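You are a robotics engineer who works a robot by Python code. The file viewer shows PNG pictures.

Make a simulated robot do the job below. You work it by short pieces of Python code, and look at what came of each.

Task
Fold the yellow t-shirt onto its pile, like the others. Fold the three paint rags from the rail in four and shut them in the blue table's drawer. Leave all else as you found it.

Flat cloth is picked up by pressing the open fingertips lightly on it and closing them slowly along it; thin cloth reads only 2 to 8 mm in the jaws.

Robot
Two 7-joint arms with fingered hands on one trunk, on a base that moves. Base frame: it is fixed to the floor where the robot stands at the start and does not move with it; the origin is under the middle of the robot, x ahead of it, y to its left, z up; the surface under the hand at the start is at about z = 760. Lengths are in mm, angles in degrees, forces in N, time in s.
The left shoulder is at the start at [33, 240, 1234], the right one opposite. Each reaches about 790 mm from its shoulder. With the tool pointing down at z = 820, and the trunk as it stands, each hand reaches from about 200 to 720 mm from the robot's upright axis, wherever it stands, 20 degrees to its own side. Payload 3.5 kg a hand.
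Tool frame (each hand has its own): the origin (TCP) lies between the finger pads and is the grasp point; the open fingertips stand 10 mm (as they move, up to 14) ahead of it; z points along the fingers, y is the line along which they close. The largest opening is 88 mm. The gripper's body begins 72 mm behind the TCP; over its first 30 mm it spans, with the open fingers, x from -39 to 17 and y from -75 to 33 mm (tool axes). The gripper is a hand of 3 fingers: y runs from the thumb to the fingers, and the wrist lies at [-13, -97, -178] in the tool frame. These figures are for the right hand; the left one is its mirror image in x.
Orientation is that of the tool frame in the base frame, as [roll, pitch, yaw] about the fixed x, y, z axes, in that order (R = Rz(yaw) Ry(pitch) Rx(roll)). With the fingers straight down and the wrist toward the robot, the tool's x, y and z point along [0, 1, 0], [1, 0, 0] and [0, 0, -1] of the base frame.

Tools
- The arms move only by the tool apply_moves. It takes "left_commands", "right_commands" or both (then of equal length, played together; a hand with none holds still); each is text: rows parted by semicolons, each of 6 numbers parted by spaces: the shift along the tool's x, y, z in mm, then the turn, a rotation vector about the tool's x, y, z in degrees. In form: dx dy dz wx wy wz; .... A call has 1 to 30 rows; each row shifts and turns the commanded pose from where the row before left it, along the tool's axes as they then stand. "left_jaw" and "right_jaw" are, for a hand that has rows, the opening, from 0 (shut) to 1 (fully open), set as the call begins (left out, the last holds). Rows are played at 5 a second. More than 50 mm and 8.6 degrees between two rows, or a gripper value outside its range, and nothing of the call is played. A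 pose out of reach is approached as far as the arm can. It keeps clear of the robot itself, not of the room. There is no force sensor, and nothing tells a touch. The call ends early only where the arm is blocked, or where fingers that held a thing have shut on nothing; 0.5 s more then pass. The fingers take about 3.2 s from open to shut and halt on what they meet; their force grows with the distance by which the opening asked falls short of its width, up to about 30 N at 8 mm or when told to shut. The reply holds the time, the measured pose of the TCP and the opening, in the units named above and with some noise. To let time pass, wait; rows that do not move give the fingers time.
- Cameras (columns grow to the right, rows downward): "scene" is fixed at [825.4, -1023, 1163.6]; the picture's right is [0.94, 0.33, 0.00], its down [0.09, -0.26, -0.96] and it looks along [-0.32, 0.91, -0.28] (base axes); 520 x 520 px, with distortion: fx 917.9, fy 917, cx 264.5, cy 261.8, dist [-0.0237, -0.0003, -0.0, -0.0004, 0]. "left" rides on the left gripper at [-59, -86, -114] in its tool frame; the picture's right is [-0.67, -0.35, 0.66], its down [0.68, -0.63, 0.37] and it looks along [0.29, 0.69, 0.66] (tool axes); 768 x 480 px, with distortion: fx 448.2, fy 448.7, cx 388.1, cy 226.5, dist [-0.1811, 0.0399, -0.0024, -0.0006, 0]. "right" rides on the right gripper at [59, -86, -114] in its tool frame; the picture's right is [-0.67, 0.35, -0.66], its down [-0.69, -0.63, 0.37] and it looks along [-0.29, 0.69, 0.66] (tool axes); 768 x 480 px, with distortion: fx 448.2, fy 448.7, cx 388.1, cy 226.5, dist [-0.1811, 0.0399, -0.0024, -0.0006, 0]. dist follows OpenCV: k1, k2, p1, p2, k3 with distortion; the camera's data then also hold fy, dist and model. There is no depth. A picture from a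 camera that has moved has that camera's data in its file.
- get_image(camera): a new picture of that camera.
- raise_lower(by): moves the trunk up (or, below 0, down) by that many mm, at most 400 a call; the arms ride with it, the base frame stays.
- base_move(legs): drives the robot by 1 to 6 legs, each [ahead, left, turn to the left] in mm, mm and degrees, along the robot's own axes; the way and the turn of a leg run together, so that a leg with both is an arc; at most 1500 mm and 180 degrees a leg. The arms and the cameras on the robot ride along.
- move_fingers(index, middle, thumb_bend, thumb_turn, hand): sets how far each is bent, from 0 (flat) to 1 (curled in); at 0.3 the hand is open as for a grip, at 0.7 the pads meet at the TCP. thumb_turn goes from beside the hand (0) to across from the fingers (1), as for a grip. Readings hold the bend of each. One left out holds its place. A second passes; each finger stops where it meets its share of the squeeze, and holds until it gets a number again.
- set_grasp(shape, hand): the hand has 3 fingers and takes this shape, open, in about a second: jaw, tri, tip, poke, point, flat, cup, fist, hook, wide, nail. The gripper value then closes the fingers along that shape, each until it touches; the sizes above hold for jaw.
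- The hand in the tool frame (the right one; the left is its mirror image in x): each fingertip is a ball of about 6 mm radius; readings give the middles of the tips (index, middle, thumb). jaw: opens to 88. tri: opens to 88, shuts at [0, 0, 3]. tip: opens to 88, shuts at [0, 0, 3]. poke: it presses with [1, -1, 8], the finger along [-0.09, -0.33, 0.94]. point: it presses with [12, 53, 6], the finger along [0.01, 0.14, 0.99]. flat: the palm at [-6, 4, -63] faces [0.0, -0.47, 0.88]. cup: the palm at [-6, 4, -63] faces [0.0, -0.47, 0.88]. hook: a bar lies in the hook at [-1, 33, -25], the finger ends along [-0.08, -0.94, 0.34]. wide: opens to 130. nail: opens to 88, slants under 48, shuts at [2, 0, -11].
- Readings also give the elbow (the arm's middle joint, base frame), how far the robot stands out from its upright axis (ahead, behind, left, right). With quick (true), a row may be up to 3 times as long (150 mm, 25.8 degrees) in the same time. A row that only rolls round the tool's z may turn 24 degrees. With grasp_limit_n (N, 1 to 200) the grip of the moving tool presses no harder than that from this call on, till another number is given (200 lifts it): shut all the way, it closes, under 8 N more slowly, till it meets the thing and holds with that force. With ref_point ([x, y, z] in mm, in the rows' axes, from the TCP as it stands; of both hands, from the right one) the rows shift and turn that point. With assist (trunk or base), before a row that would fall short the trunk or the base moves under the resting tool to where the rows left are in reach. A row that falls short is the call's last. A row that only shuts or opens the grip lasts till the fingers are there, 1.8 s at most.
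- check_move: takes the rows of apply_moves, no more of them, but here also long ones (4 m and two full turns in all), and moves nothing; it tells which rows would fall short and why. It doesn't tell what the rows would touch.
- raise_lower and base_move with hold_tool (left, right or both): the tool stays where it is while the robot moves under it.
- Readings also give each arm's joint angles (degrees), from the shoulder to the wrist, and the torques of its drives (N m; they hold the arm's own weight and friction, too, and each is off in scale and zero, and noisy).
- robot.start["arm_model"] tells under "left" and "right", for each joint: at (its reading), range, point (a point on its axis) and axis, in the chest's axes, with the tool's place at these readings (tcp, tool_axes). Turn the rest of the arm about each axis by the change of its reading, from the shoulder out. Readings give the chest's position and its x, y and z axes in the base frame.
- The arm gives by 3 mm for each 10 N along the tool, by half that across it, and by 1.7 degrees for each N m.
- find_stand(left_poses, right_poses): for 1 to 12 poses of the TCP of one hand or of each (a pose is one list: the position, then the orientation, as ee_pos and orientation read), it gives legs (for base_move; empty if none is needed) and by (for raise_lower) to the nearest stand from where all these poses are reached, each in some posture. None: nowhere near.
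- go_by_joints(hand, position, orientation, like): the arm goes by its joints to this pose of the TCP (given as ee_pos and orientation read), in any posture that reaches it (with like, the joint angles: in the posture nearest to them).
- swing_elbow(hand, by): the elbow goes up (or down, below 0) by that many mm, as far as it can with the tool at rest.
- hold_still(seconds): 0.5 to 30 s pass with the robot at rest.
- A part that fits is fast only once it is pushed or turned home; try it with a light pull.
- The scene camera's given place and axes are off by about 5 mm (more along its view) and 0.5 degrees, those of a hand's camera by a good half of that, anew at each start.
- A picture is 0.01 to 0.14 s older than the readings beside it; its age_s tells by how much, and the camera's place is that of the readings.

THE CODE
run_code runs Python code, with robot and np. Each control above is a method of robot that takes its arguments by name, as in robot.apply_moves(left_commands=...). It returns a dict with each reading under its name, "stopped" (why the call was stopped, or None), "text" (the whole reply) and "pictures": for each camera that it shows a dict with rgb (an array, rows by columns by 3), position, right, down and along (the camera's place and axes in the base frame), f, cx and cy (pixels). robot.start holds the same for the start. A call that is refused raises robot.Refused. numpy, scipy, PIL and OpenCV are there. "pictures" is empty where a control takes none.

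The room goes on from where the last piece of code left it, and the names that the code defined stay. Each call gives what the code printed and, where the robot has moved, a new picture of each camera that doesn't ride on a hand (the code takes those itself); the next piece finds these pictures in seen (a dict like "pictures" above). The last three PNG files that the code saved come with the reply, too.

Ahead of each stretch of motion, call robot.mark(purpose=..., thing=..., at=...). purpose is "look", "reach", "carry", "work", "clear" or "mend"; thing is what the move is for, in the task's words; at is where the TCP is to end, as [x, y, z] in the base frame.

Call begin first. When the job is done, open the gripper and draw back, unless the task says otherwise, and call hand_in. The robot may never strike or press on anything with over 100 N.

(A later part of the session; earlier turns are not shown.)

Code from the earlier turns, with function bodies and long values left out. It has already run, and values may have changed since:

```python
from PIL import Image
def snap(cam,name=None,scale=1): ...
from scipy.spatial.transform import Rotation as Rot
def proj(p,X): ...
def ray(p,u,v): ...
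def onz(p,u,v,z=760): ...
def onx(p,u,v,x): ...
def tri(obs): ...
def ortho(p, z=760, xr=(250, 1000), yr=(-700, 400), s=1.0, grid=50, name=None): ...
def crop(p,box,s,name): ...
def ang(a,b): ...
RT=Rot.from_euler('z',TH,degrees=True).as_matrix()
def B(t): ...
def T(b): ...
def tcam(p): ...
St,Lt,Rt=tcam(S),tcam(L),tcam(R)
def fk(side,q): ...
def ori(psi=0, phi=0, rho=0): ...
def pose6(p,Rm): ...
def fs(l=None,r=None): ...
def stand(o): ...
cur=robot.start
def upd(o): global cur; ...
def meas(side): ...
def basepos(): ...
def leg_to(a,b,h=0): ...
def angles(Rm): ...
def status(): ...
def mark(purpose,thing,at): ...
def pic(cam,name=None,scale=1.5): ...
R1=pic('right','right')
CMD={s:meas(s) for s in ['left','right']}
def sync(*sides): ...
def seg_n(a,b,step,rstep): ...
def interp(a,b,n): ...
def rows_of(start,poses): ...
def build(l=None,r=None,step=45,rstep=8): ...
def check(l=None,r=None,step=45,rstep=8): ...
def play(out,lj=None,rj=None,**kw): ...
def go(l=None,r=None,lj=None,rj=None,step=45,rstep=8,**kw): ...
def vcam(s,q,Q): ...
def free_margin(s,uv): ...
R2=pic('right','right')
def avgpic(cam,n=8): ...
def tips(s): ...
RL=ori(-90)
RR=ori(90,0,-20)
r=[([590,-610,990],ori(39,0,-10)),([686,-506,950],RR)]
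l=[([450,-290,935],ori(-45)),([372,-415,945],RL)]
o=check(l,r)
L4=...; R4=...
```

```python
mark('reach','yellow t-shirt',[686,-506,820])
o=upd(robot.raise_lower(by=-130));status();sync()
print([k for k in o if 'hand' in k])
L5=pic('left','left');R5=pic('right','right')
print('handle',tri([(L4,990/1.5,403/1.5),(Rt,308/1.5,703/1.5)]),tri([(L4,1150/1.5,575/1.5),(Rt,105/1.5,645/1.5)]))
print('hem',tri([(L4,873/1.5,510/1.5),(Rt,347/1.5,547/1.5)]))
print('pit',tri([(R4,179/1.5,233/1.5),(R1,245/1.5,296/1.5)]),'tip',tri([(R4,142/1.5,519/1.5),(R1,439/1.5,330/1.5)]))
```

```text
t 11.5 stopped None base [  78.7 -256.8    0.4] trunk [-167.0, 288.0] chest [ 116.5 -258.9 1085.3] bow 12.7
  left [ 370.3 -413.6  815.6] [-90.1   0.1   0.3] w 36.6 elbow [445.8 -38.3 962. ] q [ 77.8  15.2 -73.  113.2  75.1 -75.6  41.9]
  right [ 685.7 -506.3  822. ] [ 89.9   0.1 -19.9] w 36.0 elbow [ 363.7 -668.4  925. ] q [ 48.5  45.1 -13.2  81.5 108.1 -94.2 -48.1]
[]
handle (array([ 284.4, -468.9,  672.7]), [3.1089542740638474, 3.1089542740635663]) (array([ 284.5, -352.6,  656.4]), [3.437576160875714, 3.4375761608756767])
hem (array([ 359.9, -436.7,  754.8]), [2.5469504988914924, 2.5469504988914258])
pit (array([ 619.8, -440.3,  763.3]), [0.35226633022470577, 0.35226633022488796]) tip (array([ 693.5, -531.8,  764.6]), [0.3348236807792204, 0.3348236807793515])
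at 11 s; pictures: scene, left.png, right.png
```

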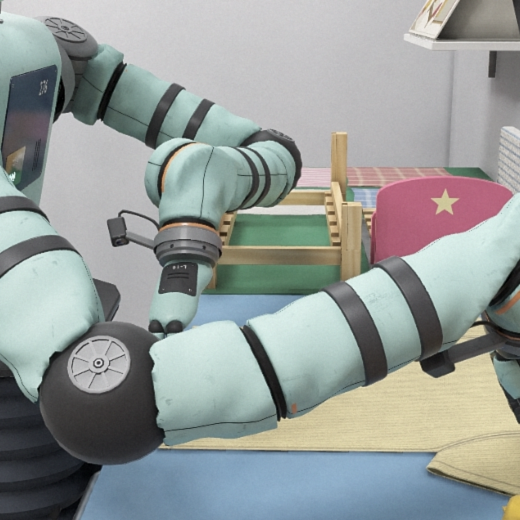

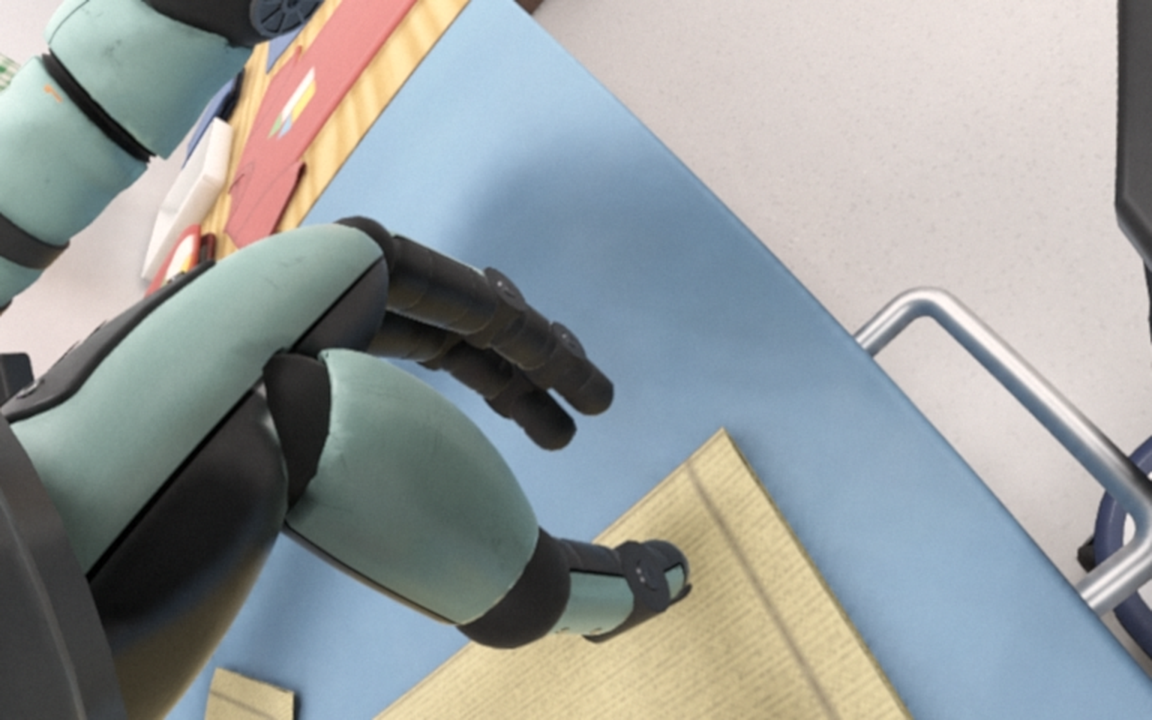

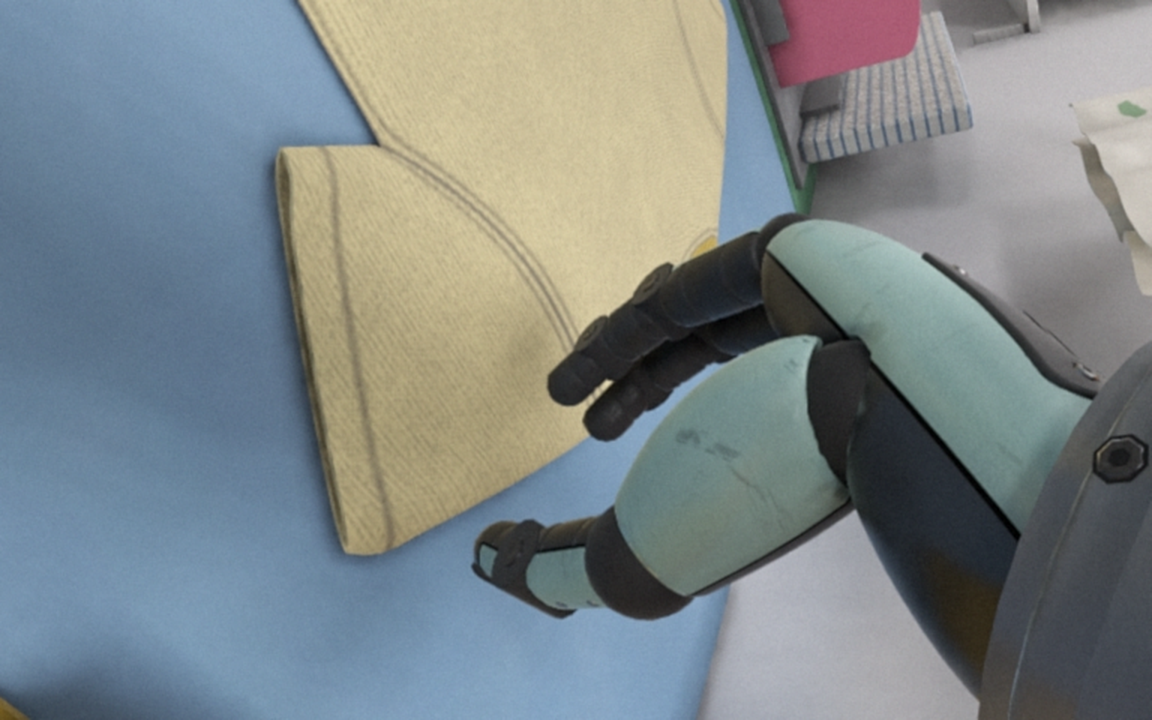

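```python
def px(u,v,s=1.5): return ((u+.5)/s-.5,(v+.5)/s-.5)
print('hem',tri([(L4,*px(873,510)),(L5,*px(723,428))]), onz(L5,*px(723,428),763),onz(L4,*px(873,510),763))
print('pit',tri([(R4,*px(179,233)),(R5,*px(378,146)),(R1,*px(245,296))]))
print('tip',tri([(R4,*px(142,519)),(R5,*px(345,553)),(R1,*px(439,330))]),onz(R5,*px(345,553),763))
print('cuff low',tri([(R4,*px(94,247)),(R5,*px(280,148))]),onz(R5,*px(280,148),763))
print('handle',tri([(L4,*px(990,403)),(L5,*px(927,298))]),tri([(L4,*px(1148,575)),(L5,*px(1160,530))]))
print('table corner',tri([(L4,*px(599,81)),(R2,*px(599,81))])[0]*0,onz(L4,*px(599,81),760),onz(L4,*px(940,428),760),onz(L5,*px(855,338),760))
ortho(L5,z=763,xr=(290,470),yr=(-500,-340),s=4,grid=10,name='c1')
ortho(R5,z=763,xr=(580,780),yr=(-570,-400),s=4,grid=10,name='c2')
l=[([370,-413,770],RL),([370,-360,830],ori(-90,10)),([370,-295,775],ori(-90,30))]
r=[([686,-504,770],RR),([686,-360,915],RR),([686,-205,778],ori(90,-25,-20))]
check(l,r);
```

```text
hem (array([ 357. , -430.5,  766.5]), [1.015135555840847, 1.0151355558408233]) [ 357.1 -433.2  763. ] [ 358.5 -431.3  763. ]
pit (array([ 619.9, -440.2,  762.7]), [0.36286207424429684, 0.20062556052667233, 0.1821878217145124])
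tip (array([ 693.5, -531.7,  764.1]), [0.32554817438144795, 0.27407437562895987, 0.19236972550684653]) [ 694.  -531.3  763. ]
cuff low (array([ 604.4, -474.7,  765.7]), [0.14996491110320698, 0.14996491110305762]) [ 604.4 -472.5  763. ]
handle (array([ 284.4, -457.7,  694.1]), [1.718370616753054, 1.7183706167530295]) (array([ 291.7, -343.6,  752.7]), [1.2417849323062258, 1.2417849323062338])
table corner [ 0. -0.  0.] [ 310.3 -852.2  760. ] [ 313.5 -441.1  760. ] [ 311.7 -427.3  760. ]
12 rows: every row is in reach
left fingertips at the last pose, as now bent (base frame): [[443.0, -194.0, 784.0], [457.0, -190.0, 784.0], [435.0, -152.0, 761.0]]
right fingertips at the last pose, as now bent (base frame): [[707.0, 26.0, 763.0], [719.0, 32.0, 767.0], [724.0, -13.0, 786.0]]
at 11 s; pictures: scene, c1.png, c2.png
```

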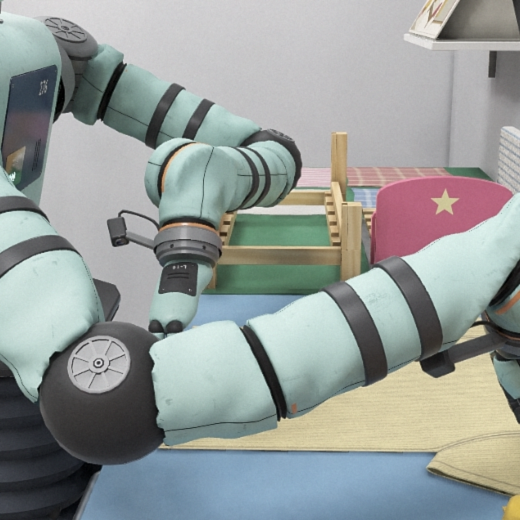

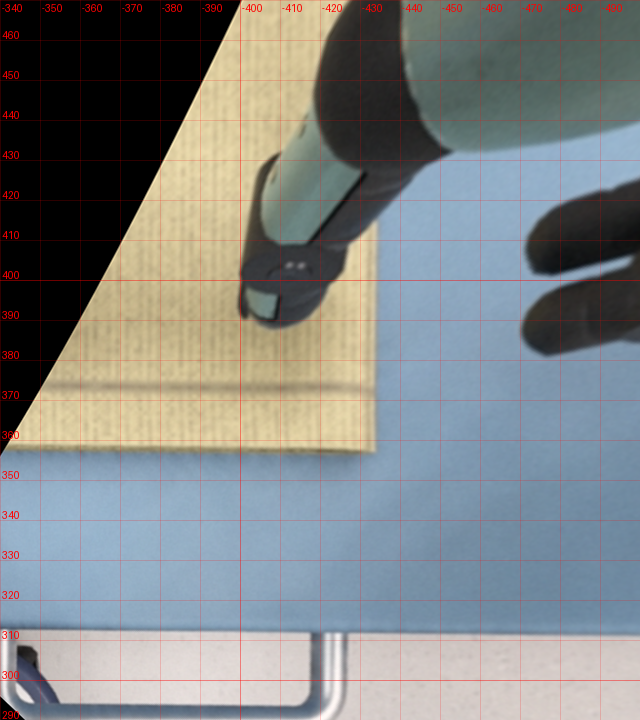

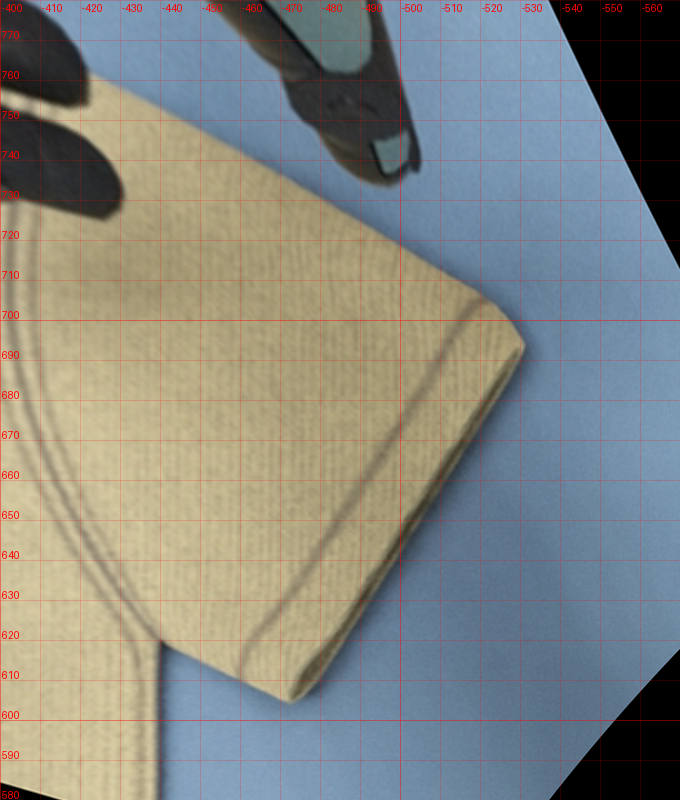

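```python
def tq(s): return np.array(cur[s+'_joint torques'])
def wrench(s,dt):
    q=cur[s+'_joint angles'];p,Q,pts,ax=fk(s,q);C=RT.T@np.array(cur['chest axes']).T
    J=np.array([np.cross(ax[i],(p-pts[i])/1000) for i in range(7)])
    return C@np.linalg.lstsq(J,-dt,rcond=None)[0]
t0={s:tq(s) for s in CMD}
mark('reach','yellow t-shirt',[690,-500,770])
go([([369,-409,782],RL),([369,-409,770],RL)],[([689,-500,782],RR),([689,-500,770],RR)],step=[20,6]);status()
for s in CMD: print(s,meas(s)[0]-CMD[s][0],tips(s),wrench(s,tq(s)-t0[s]),cur[s+'_bend'])
L6=pic('left','left');R6=pic('right','right')
```

```text
t 12.8 stopped None base [  78.6 -256.8    0.4] trunk [-167.0, 288.0] chest [ 115.6 -258.3 1085.6] bow 12.7
  left [ 369.4 -408.7  771.2] [-90.1   0.1  -0.4] w 36.6 elbow [432.  -28.8 934. ] q [ 72.2  15.3 -76.2 110.2  69.7 -71.1  37. ]
  right [ 689.3 -498.6  771.9] [ 90.    0.5 -20.3] w 36.0 elbow [ 358.3 -652.   903. ] q [ 46.1  40.4 -13.4  76.4 103.  -89.2 -55.9]
left [0.4 0.3 1.2] [[ 363.7 -432.3  768.6]
 [ 378.4 -432.1  767.4]
 [ 369.4 -384.2  768.8]] [ 2.5 -0.3  4.8] [0.54, 0.53, 0.52, 1.0]
right [0.3 1.4 1.9] [[ 686.  -474.9  767.7]
 [ 698.9 -474.1  772.7]
 [ 689.6 -522.8  769.8]] [ 0.5 -0.1  7.4] [0.54, 0.54, 0.53, 1.0]
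at 13 s; pictures: scene, left.png, right.png
```

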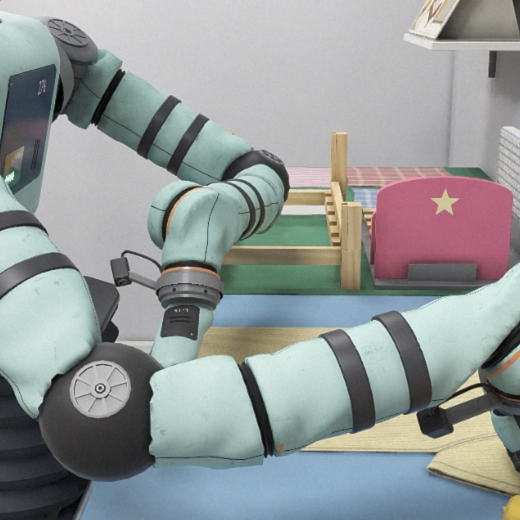

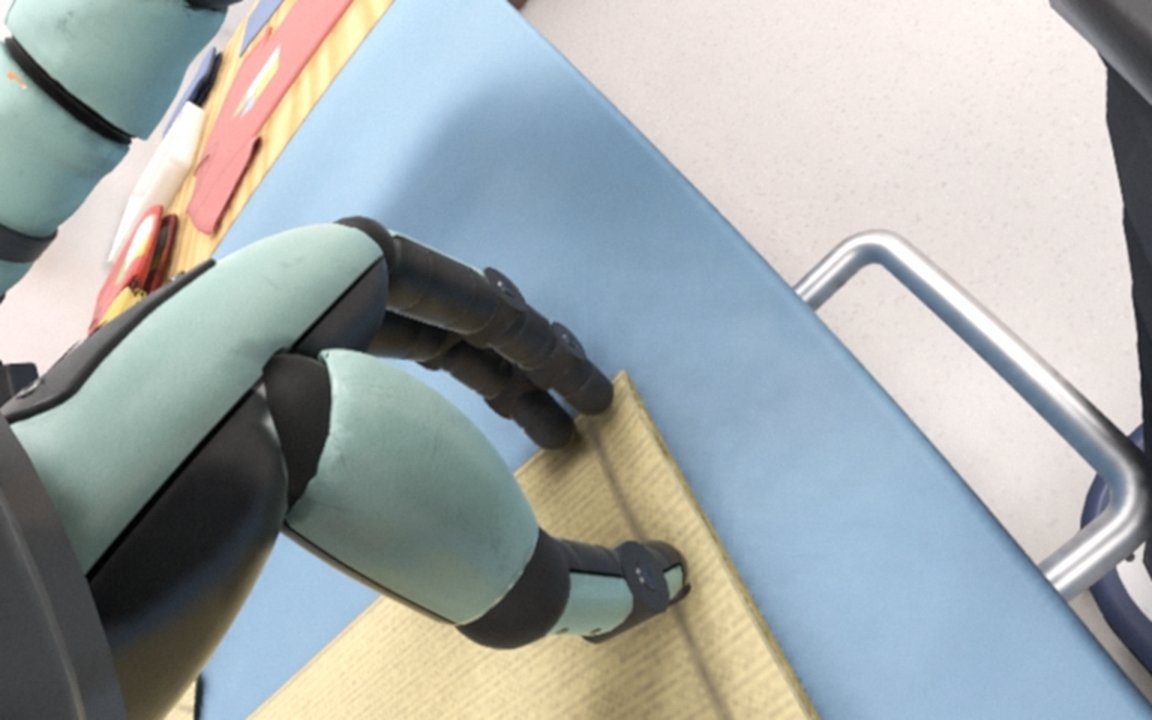

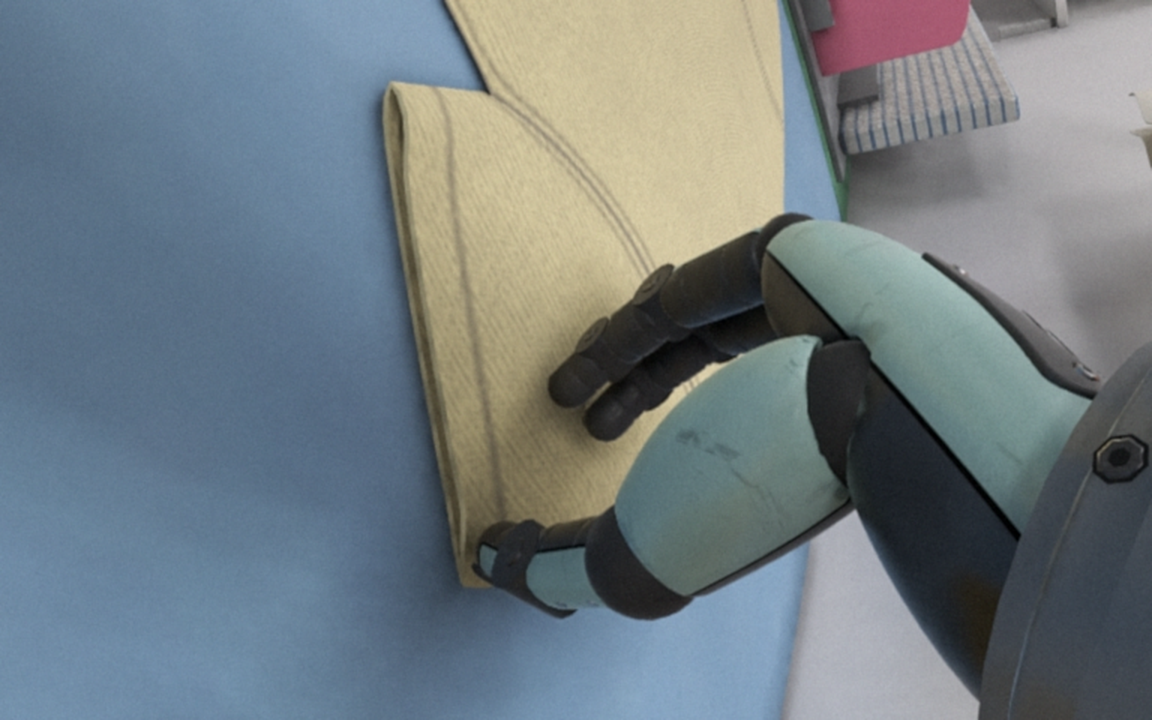

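```python
def line(s,dp,n,Q=None):
    a=CMD[s];return interp(a,(a[0]+np.array(dp,float),a[1] if Q is None else Q),n)
go([([369,-409,769],RL)],[([689,-500,768.3],ori(90,2,-20))])
mark('reach','yellow t-shirt',[689,-485,768])
out={'left':line('left',[0,15,0],5),'right':line('right',[0,15,0],5)}
for s in out: out[s]+= [out[s][-1]]*3
play(out,0,0);status()
for s in CMD: print(s,meas(s)[0]-CMD[s][0],tips(s),wrench(s,tq(s)-t0[s]),cur[s+'_bend'])
L7=pic('left','left');R7=pic('right','right')
```

```text
t 15.8 stopped None base [  78.6 -256.8    0.4] trunk [-167.0, 288.0] chest [ 114.8 -257.2 1085.4] bow 12.6
  left [ 369.1 -393.   771.8] [-90.1  -0.   -0.4] w 0.0 elbow [432.3 -14.2 935. ] q [ 71.6  18.  -76.2 112.9  69.9 -71.1  37. ]
  right [ 689.3 -483.4  772. ] [ 90.    2.5 -20.5] w 0.0 elbow [ 359.1 -646.   899. ] q [ 46.   39.1 -13.4  76.6 102.9 -87.9 -55.9]
left [0.1 1.  2.8] [[ 362.6 -394.6  769.5]
 [ 377.7 -396.7  767.1]
 [ 369.  -385.2  768.7]] [ 1.   0.9 11.9] [0.7, 0.71, 0.7, 1.0]
right [0.3 1.6 3.7] [[ 685.5 -477.7  767.8]
 [ 699.7 -479.9  771.2]
 [ 690.9 -488.3  768.3]] [-1.2 -0.  11.5] [0.7, 0.7, 0.7, 1.0]
at 16 s; pictures: scene, left.png, right.png
```

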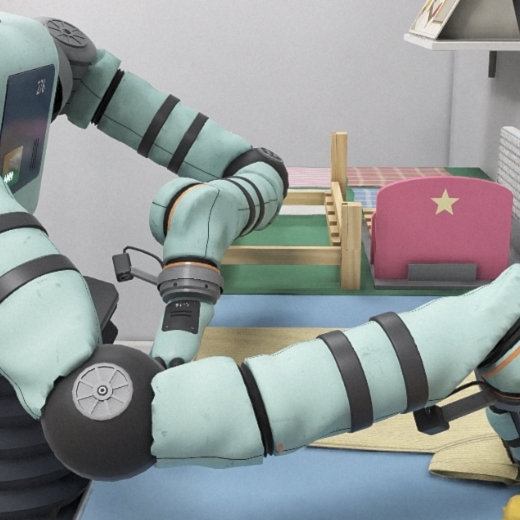

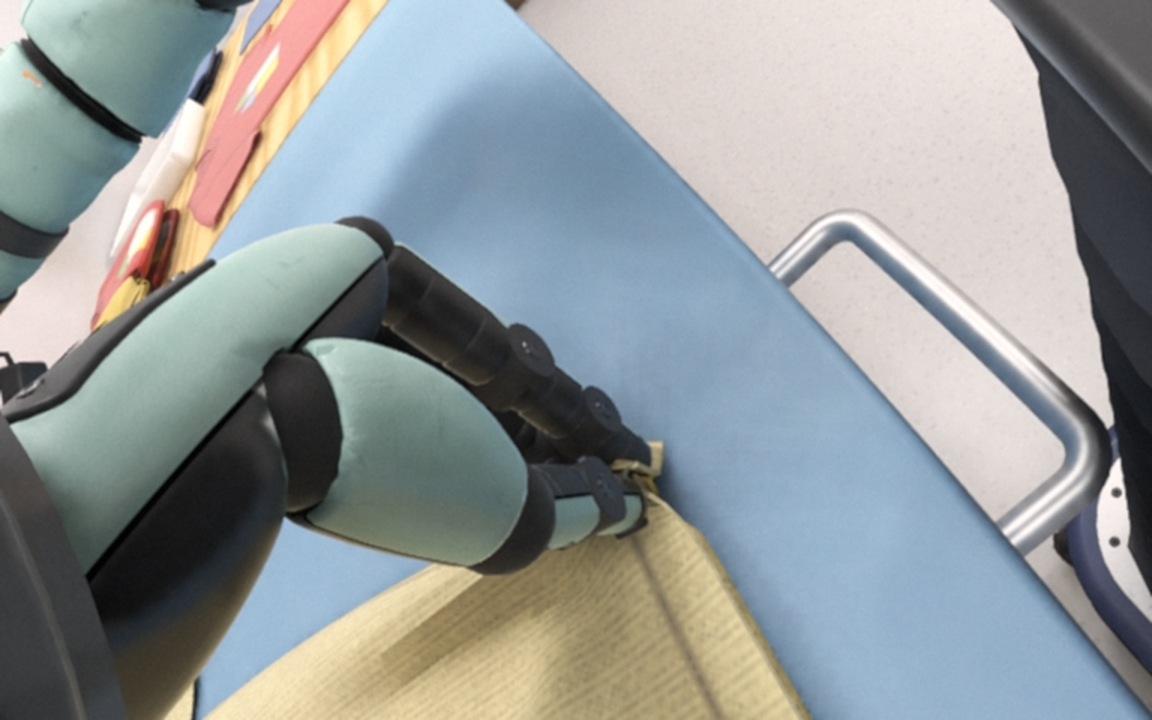

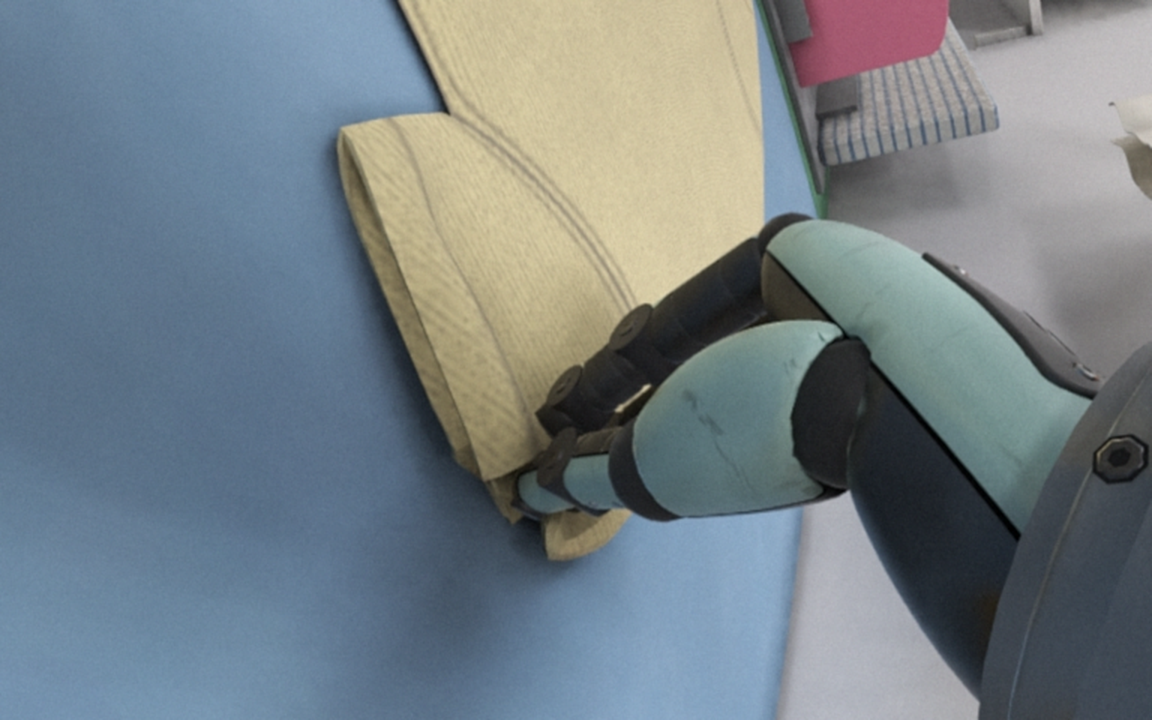

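```python
def arc(p0,p1,h,Q0,Q1,n,i0=1,i1=None,ease=False):
    p0=np.array(p0,float);p1=np.array(p1,float);rv=Rot.from_matrix(Q0.T@Q1).as_rotvec();o=[]
    for k in range(i0,(i1 or n)+1):
        t=np.pi*k/n;f=(1-np.cos(t))/2
        o.append((p0+(p1-p0)*f+np.array([0,0,h*np.sin(t)]),Q0@Rot.from_rotvec(rv*k/n).as_matrix()))
    return o
A=dict(left=([369,-393,771],[369,-332,780],38,RL,ori(-90,28)),right=([689,-484,771],[689,-240,782],103,ori(90,2,-20),ori(90,-25,-20)))
mark('work','yellow t-shirt',[689,-240,782])
out={s:arc(*A[s],20,1,10) for s in A}
play(out);status()
L8=pic('left','left');R8=pic('right','right')
```

```text
t 19.0 stopped None base [  78.6 -256.8    0.4] trunk [-167.0, 288.0] chest [ 117.5 -258.2 1085. ] bow 12.8
  left [ 370.1 -361.9  813.2] [-90.   13.9  -0.5] w 0.0 elbow [412.9  57.8 922. ] q [ 64.   30.  -70.  126.2  64.1 -60.4  30.6]
  right [ 689.3 -361.8  878.7] [ 90.1 -11.4 -19.9] w 0.0 elbow [ 433.1 -596.8  965. ] q [  67.2   36.   -30.4   86.6   96.7 -100.6  -20.5]
at 22 s; pictures: scene, left.png, right.png
```

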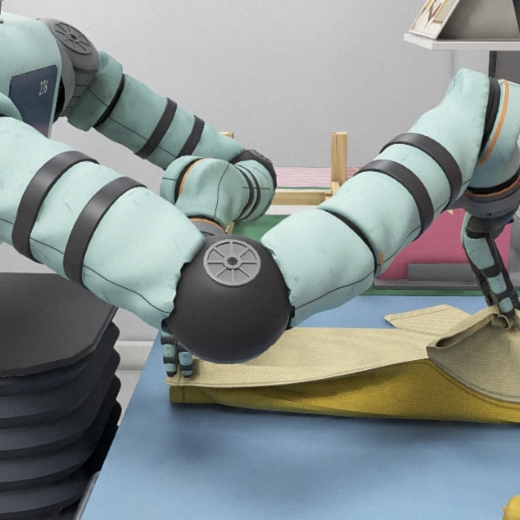

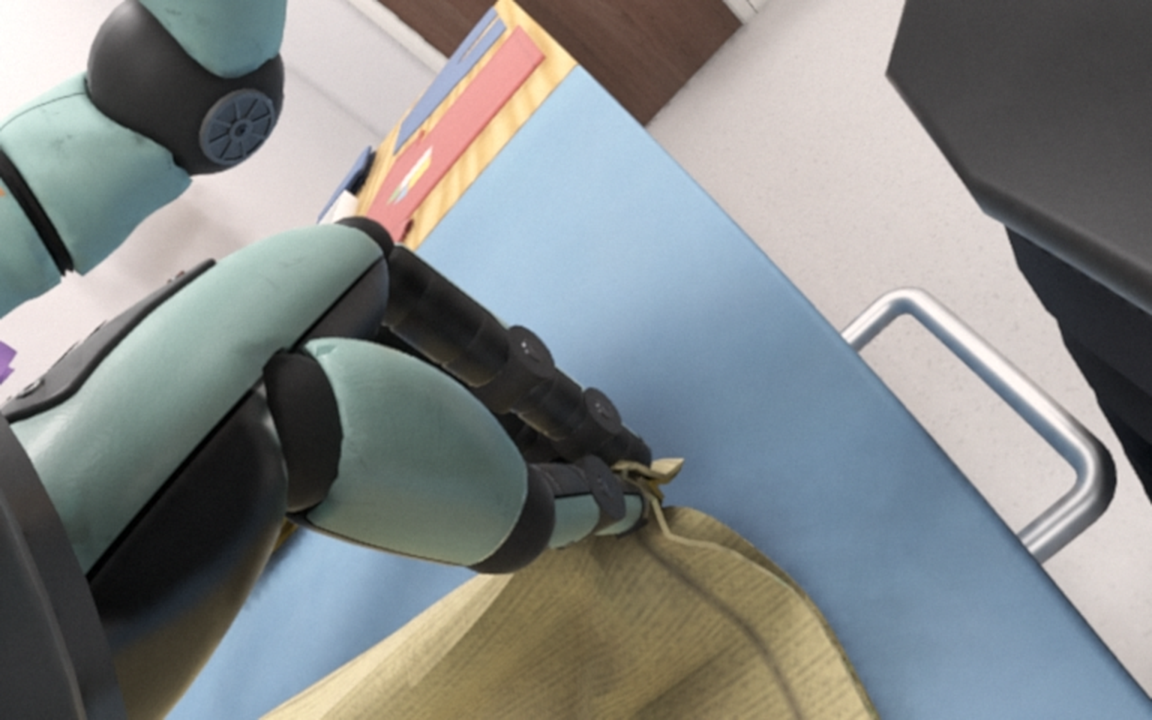

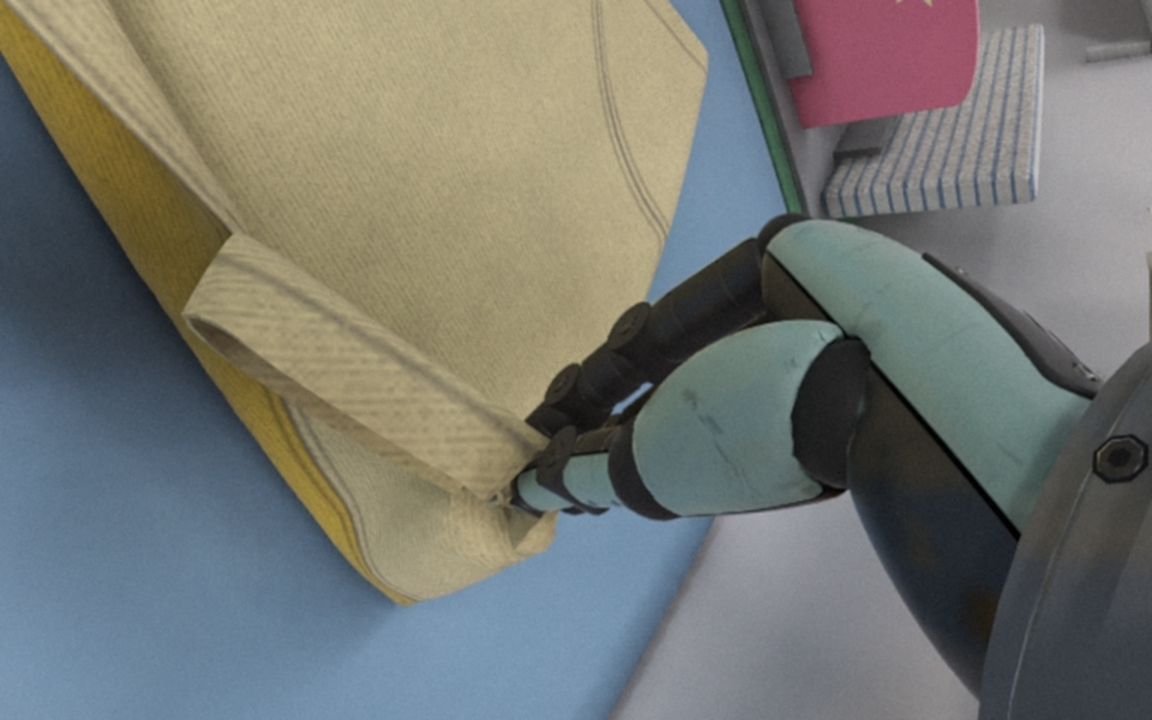

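```python
out={s:arc(*A[s],20,11,20) for s in A}
play(out);status()
L9=pic('left','left');R9=pic('right','right');S9=pic('scene')
crop(S9,(140,280,520,480),3,'c1')
```

```text
!! stopped stopped in row 5 (left hand): the arm was blocked; the commanded pose is now the measured one {'left': np.float64(35.17393676843275), 'right': np.float64(107.11804682300146)}

t 27.2 stopped stopped in row 5 (left hand): the arm was blocked; the commanded pose is now the measured one base [  78.5 -256.7    0.5] trunk [-166.0, 289.0] chest [ 117.7 -258.2 1084.5] bow 12.9
  left [ 372.3 -348.7  810.8] [-89.9  18.2  -0.1] w 0.0 elbow [404.4  84.6 925. ] q [ 62.5  35.1 -71.5 128.3  59.8 -51.5  27.4]
  right [ 689.5 -304.5  867.5] [ 90.1 -15.7 -19.7] w 0.0 elbow [ 450.9 -550.   973. ] q [  72.8   28.6  -37.1   81.3   91.2 -100.8  -15.7]
at 27 s; pictures: scene, left.png, right.png, c1.png
```

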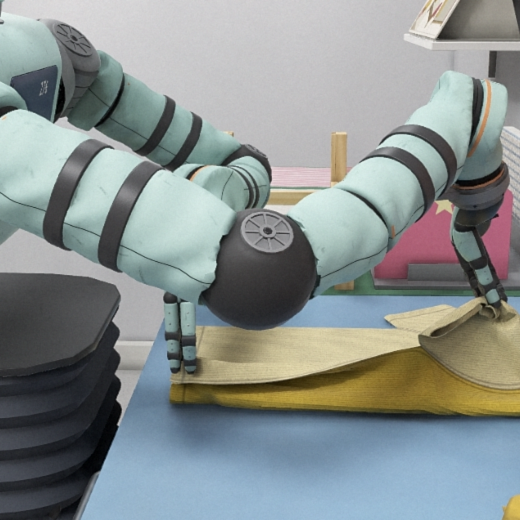

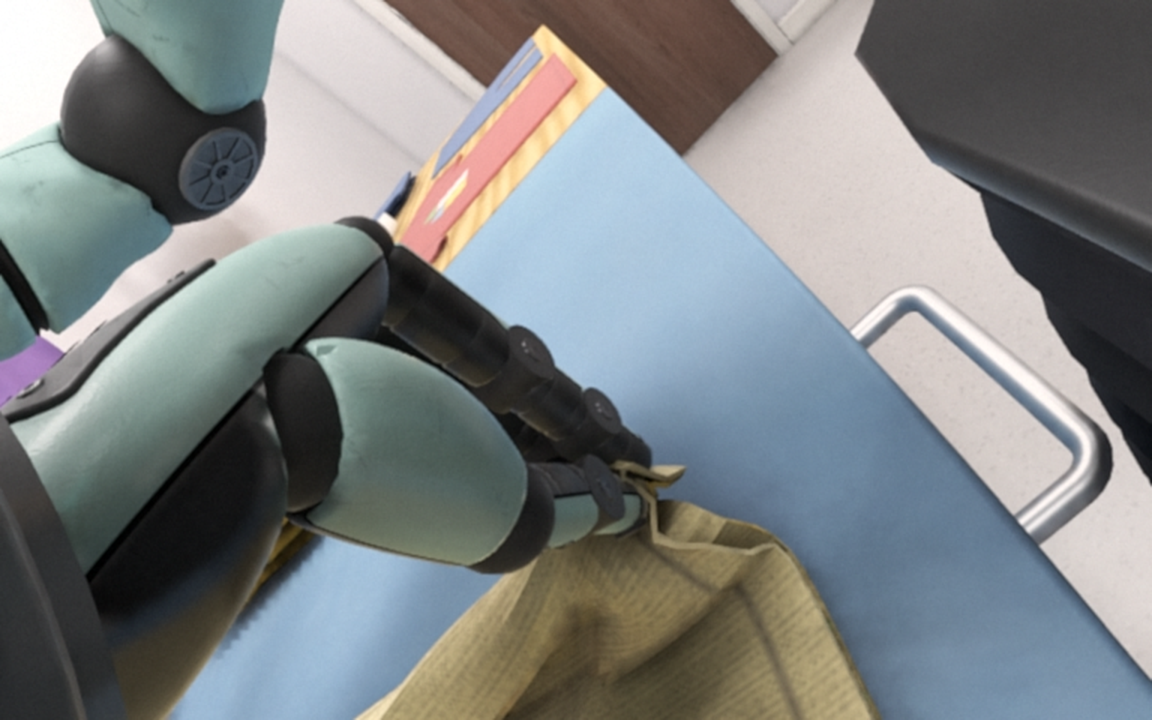

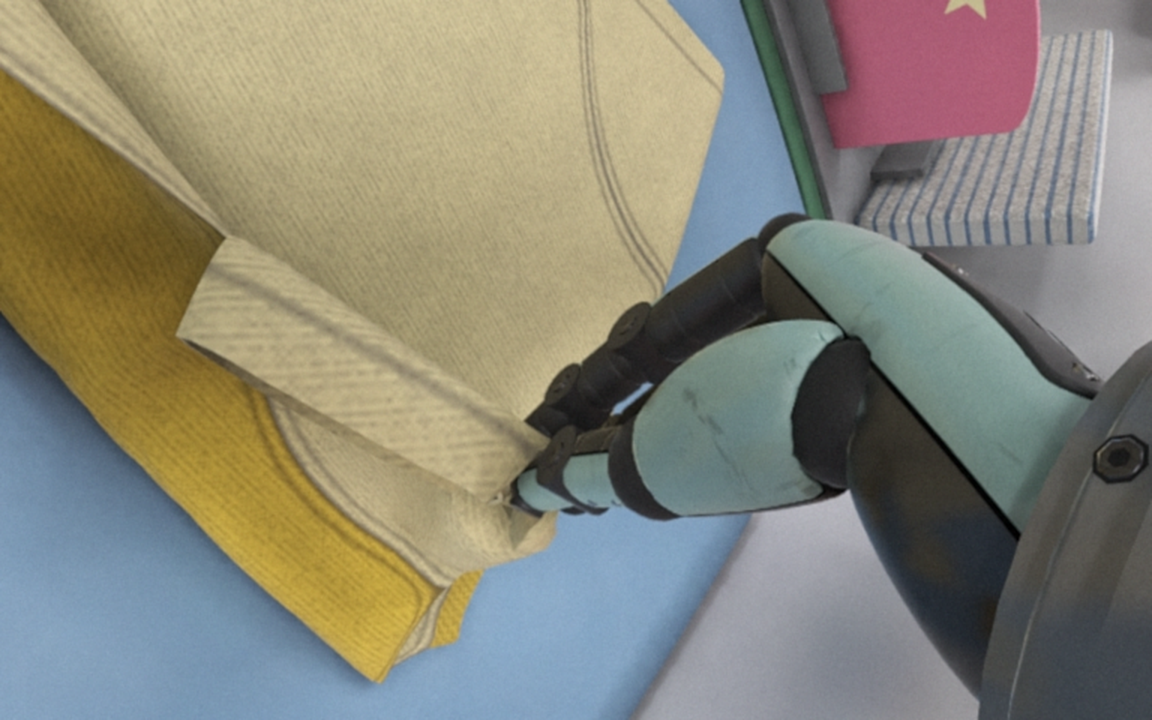

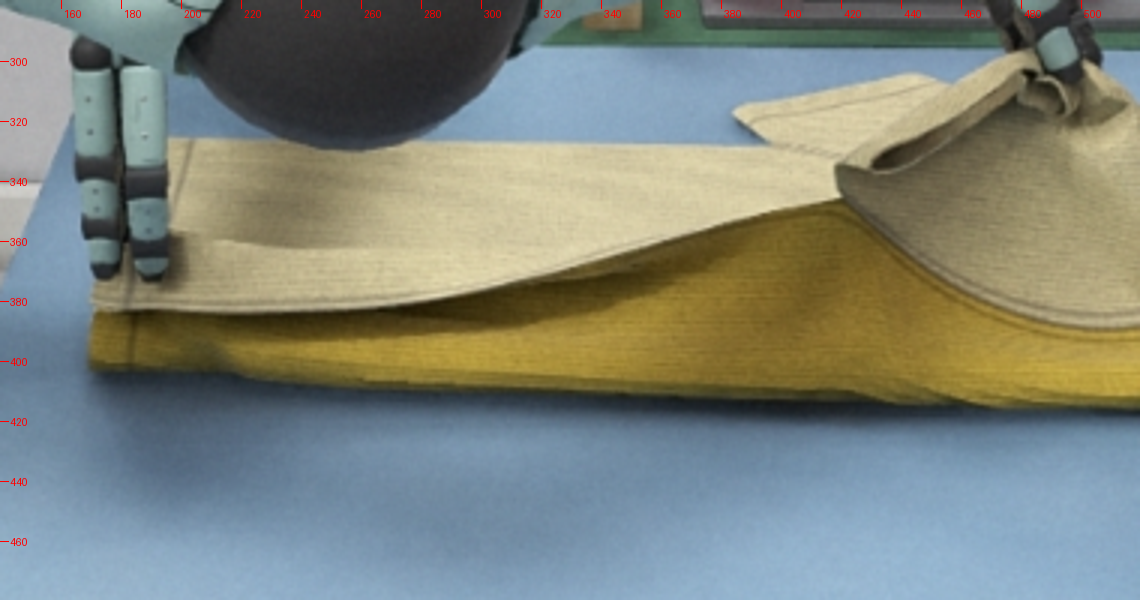

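```python
a=St['rgb'][110:300,180:400];b=S9['rgb'][110:300,180:400]
Image.fromarray(np.vstack([a,b])).resize((880,1520),Image.BICUBIC).save('c1.png')
# scene camera correction from known points
pts3=np.array([[357.5,-437,762],[619.9,-440.2,762.7],[604.4,-474.7,765],[617,-101.7,762],[602,-65.7,764],[693,-10.8,763],[356.5,-100.5,762]])
uv=np.array([[156,447.5],[437.5,451.5],[426.5,468],[397,327.5],[383.5,316],[444,303.5],[192,326]])
from scipy.optimize import least_squares
def adj(p,x):
    q=dict(p);Q=Rot.from_rotvec(np.radians(x[3:])).as_matrix()
    q['position']=p['position']+x[:3]
    for k in ['right','down','along']:q[k]=Q@p[k]
    return q
f=lambda x:np.r_[(proj(adj(St,x),pts3)-uv).ravel(),x[:3]/6,x[3:]/0.5]
sol=least_squares(f,np.zeros(6));XS=sol.x;print(np.round(XS,2),sol.fun[:14])
Sc=adj(St,XS)
for n,u,v,vt in [('post1',206,288,203),('post2',350,289,203)]:
    X=onz(Sc,u,v,760);d=ray(Sc,u,vt+2);t=(X[1]-Sc['position'][1])/d[1];print(n,X,Sc['position']+t*d)
print(cur['left_joint torques'])
```

```text
[ 2.2 10.   1.6  0.1  0.2 -0.4] [ 0.1  0.2  0.3  0.2 -0.3 -0.5 -0.8 -0.3 -1.5  0.3  0.8  0.7  1.3 -0.5]
post1 [357.1  66.  760. ] [359.8  66.  884.3]
post2 [567.4  65.2 760. ] [564.8  65.2 885.1]
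[8.4, 1.48, 6.61, 4.17, 0.0, 0.41, 0.0]
at 27 s; pictures: c1.png
```

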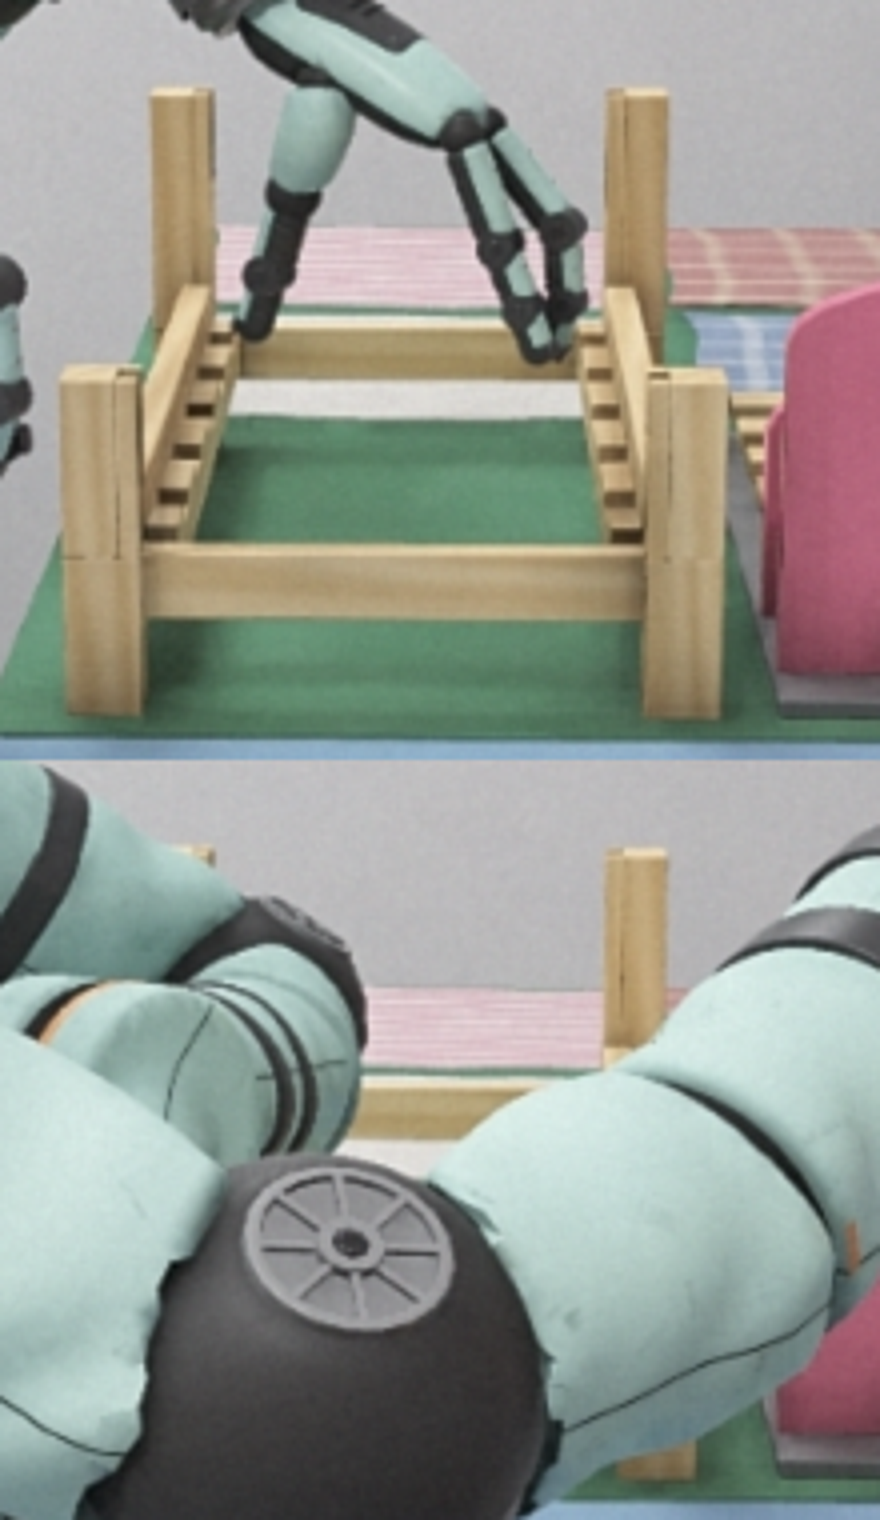

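```python
mark('mend','yellow t-shirt',meas('left')[0])
o=upd(robot.swing_elbow(hand='left',by=110));status();sync()
```

```text
t 28.5 stopped None base [  78.6 -256.8    0.4] trunk [-166.0, 289.0] chest [ 117.8 -257.9 1084.6] bow 12.8
  left [ 372.5 -348.5  810.9] [-89.9  18.3   0. ] w 0.0 elbow [ 457.7   63.8 1035. ] q [ 87.1  38.2 -94.5 128.6  34.5 -32.8  57.9]
  right [ 689.6 -304.1  867.5] [ 90.1 -15.7 -19.7] w 0.0 elbow [ 450.9 -550.   973. ] q [  72.8   28.6  -37.1   81.4   91.2 -100.8  -15.6]
at 29 s; pictures: scene
```

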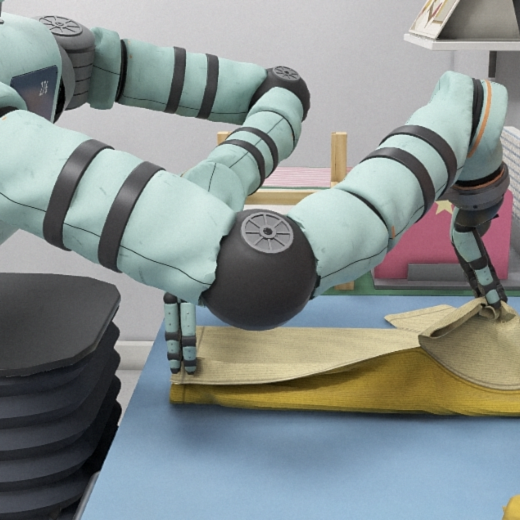

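```python
mark('work','yellow t-shirt',[689,-240,784])
l=[([370,-343,806],ori(-90,21)),([369,-337,797],ori(-90,24)),([369,-333,788],ori(-90,26))]
r=[([689,-275,848],ori(90,-19,-20)),([689,-252,816],ori(90,-22,-20)),([689,-240,784],ori(90,-25,-20))]
go(l,r,step=20);status()
L9=pic('left','left');R9=pic('right','right');S9=adj(pic('scene'),XS)
crop(S9,(140,280,520,480),3,'c1')
```

```text
t 31.0 stopped None base [  78.6 -256.8    0.4] trunk [-166.0, 289.0] chest [ 117.8 -257.2 1084.6] bow 12.8
  left [ 368.1 -333.2  789. ] [-90.1  25.8   0. ] w 0.0 elbow [426.2 104.  983. ] q [ 74.1  42.7 -92.1 128.1  22.2 -24.5  51.9]
  right [ 689.1 -240.7  783.6] [ 89.8 -25.1 -20.1] w 0.0 elbow [ 449.6 -473.1  958. ] q [ 75.1  14.5 -46.9  64.7  76.3 -93.5 -18. ]
at 31 s; pictures: scene, left.png, right.png, c1.png
```

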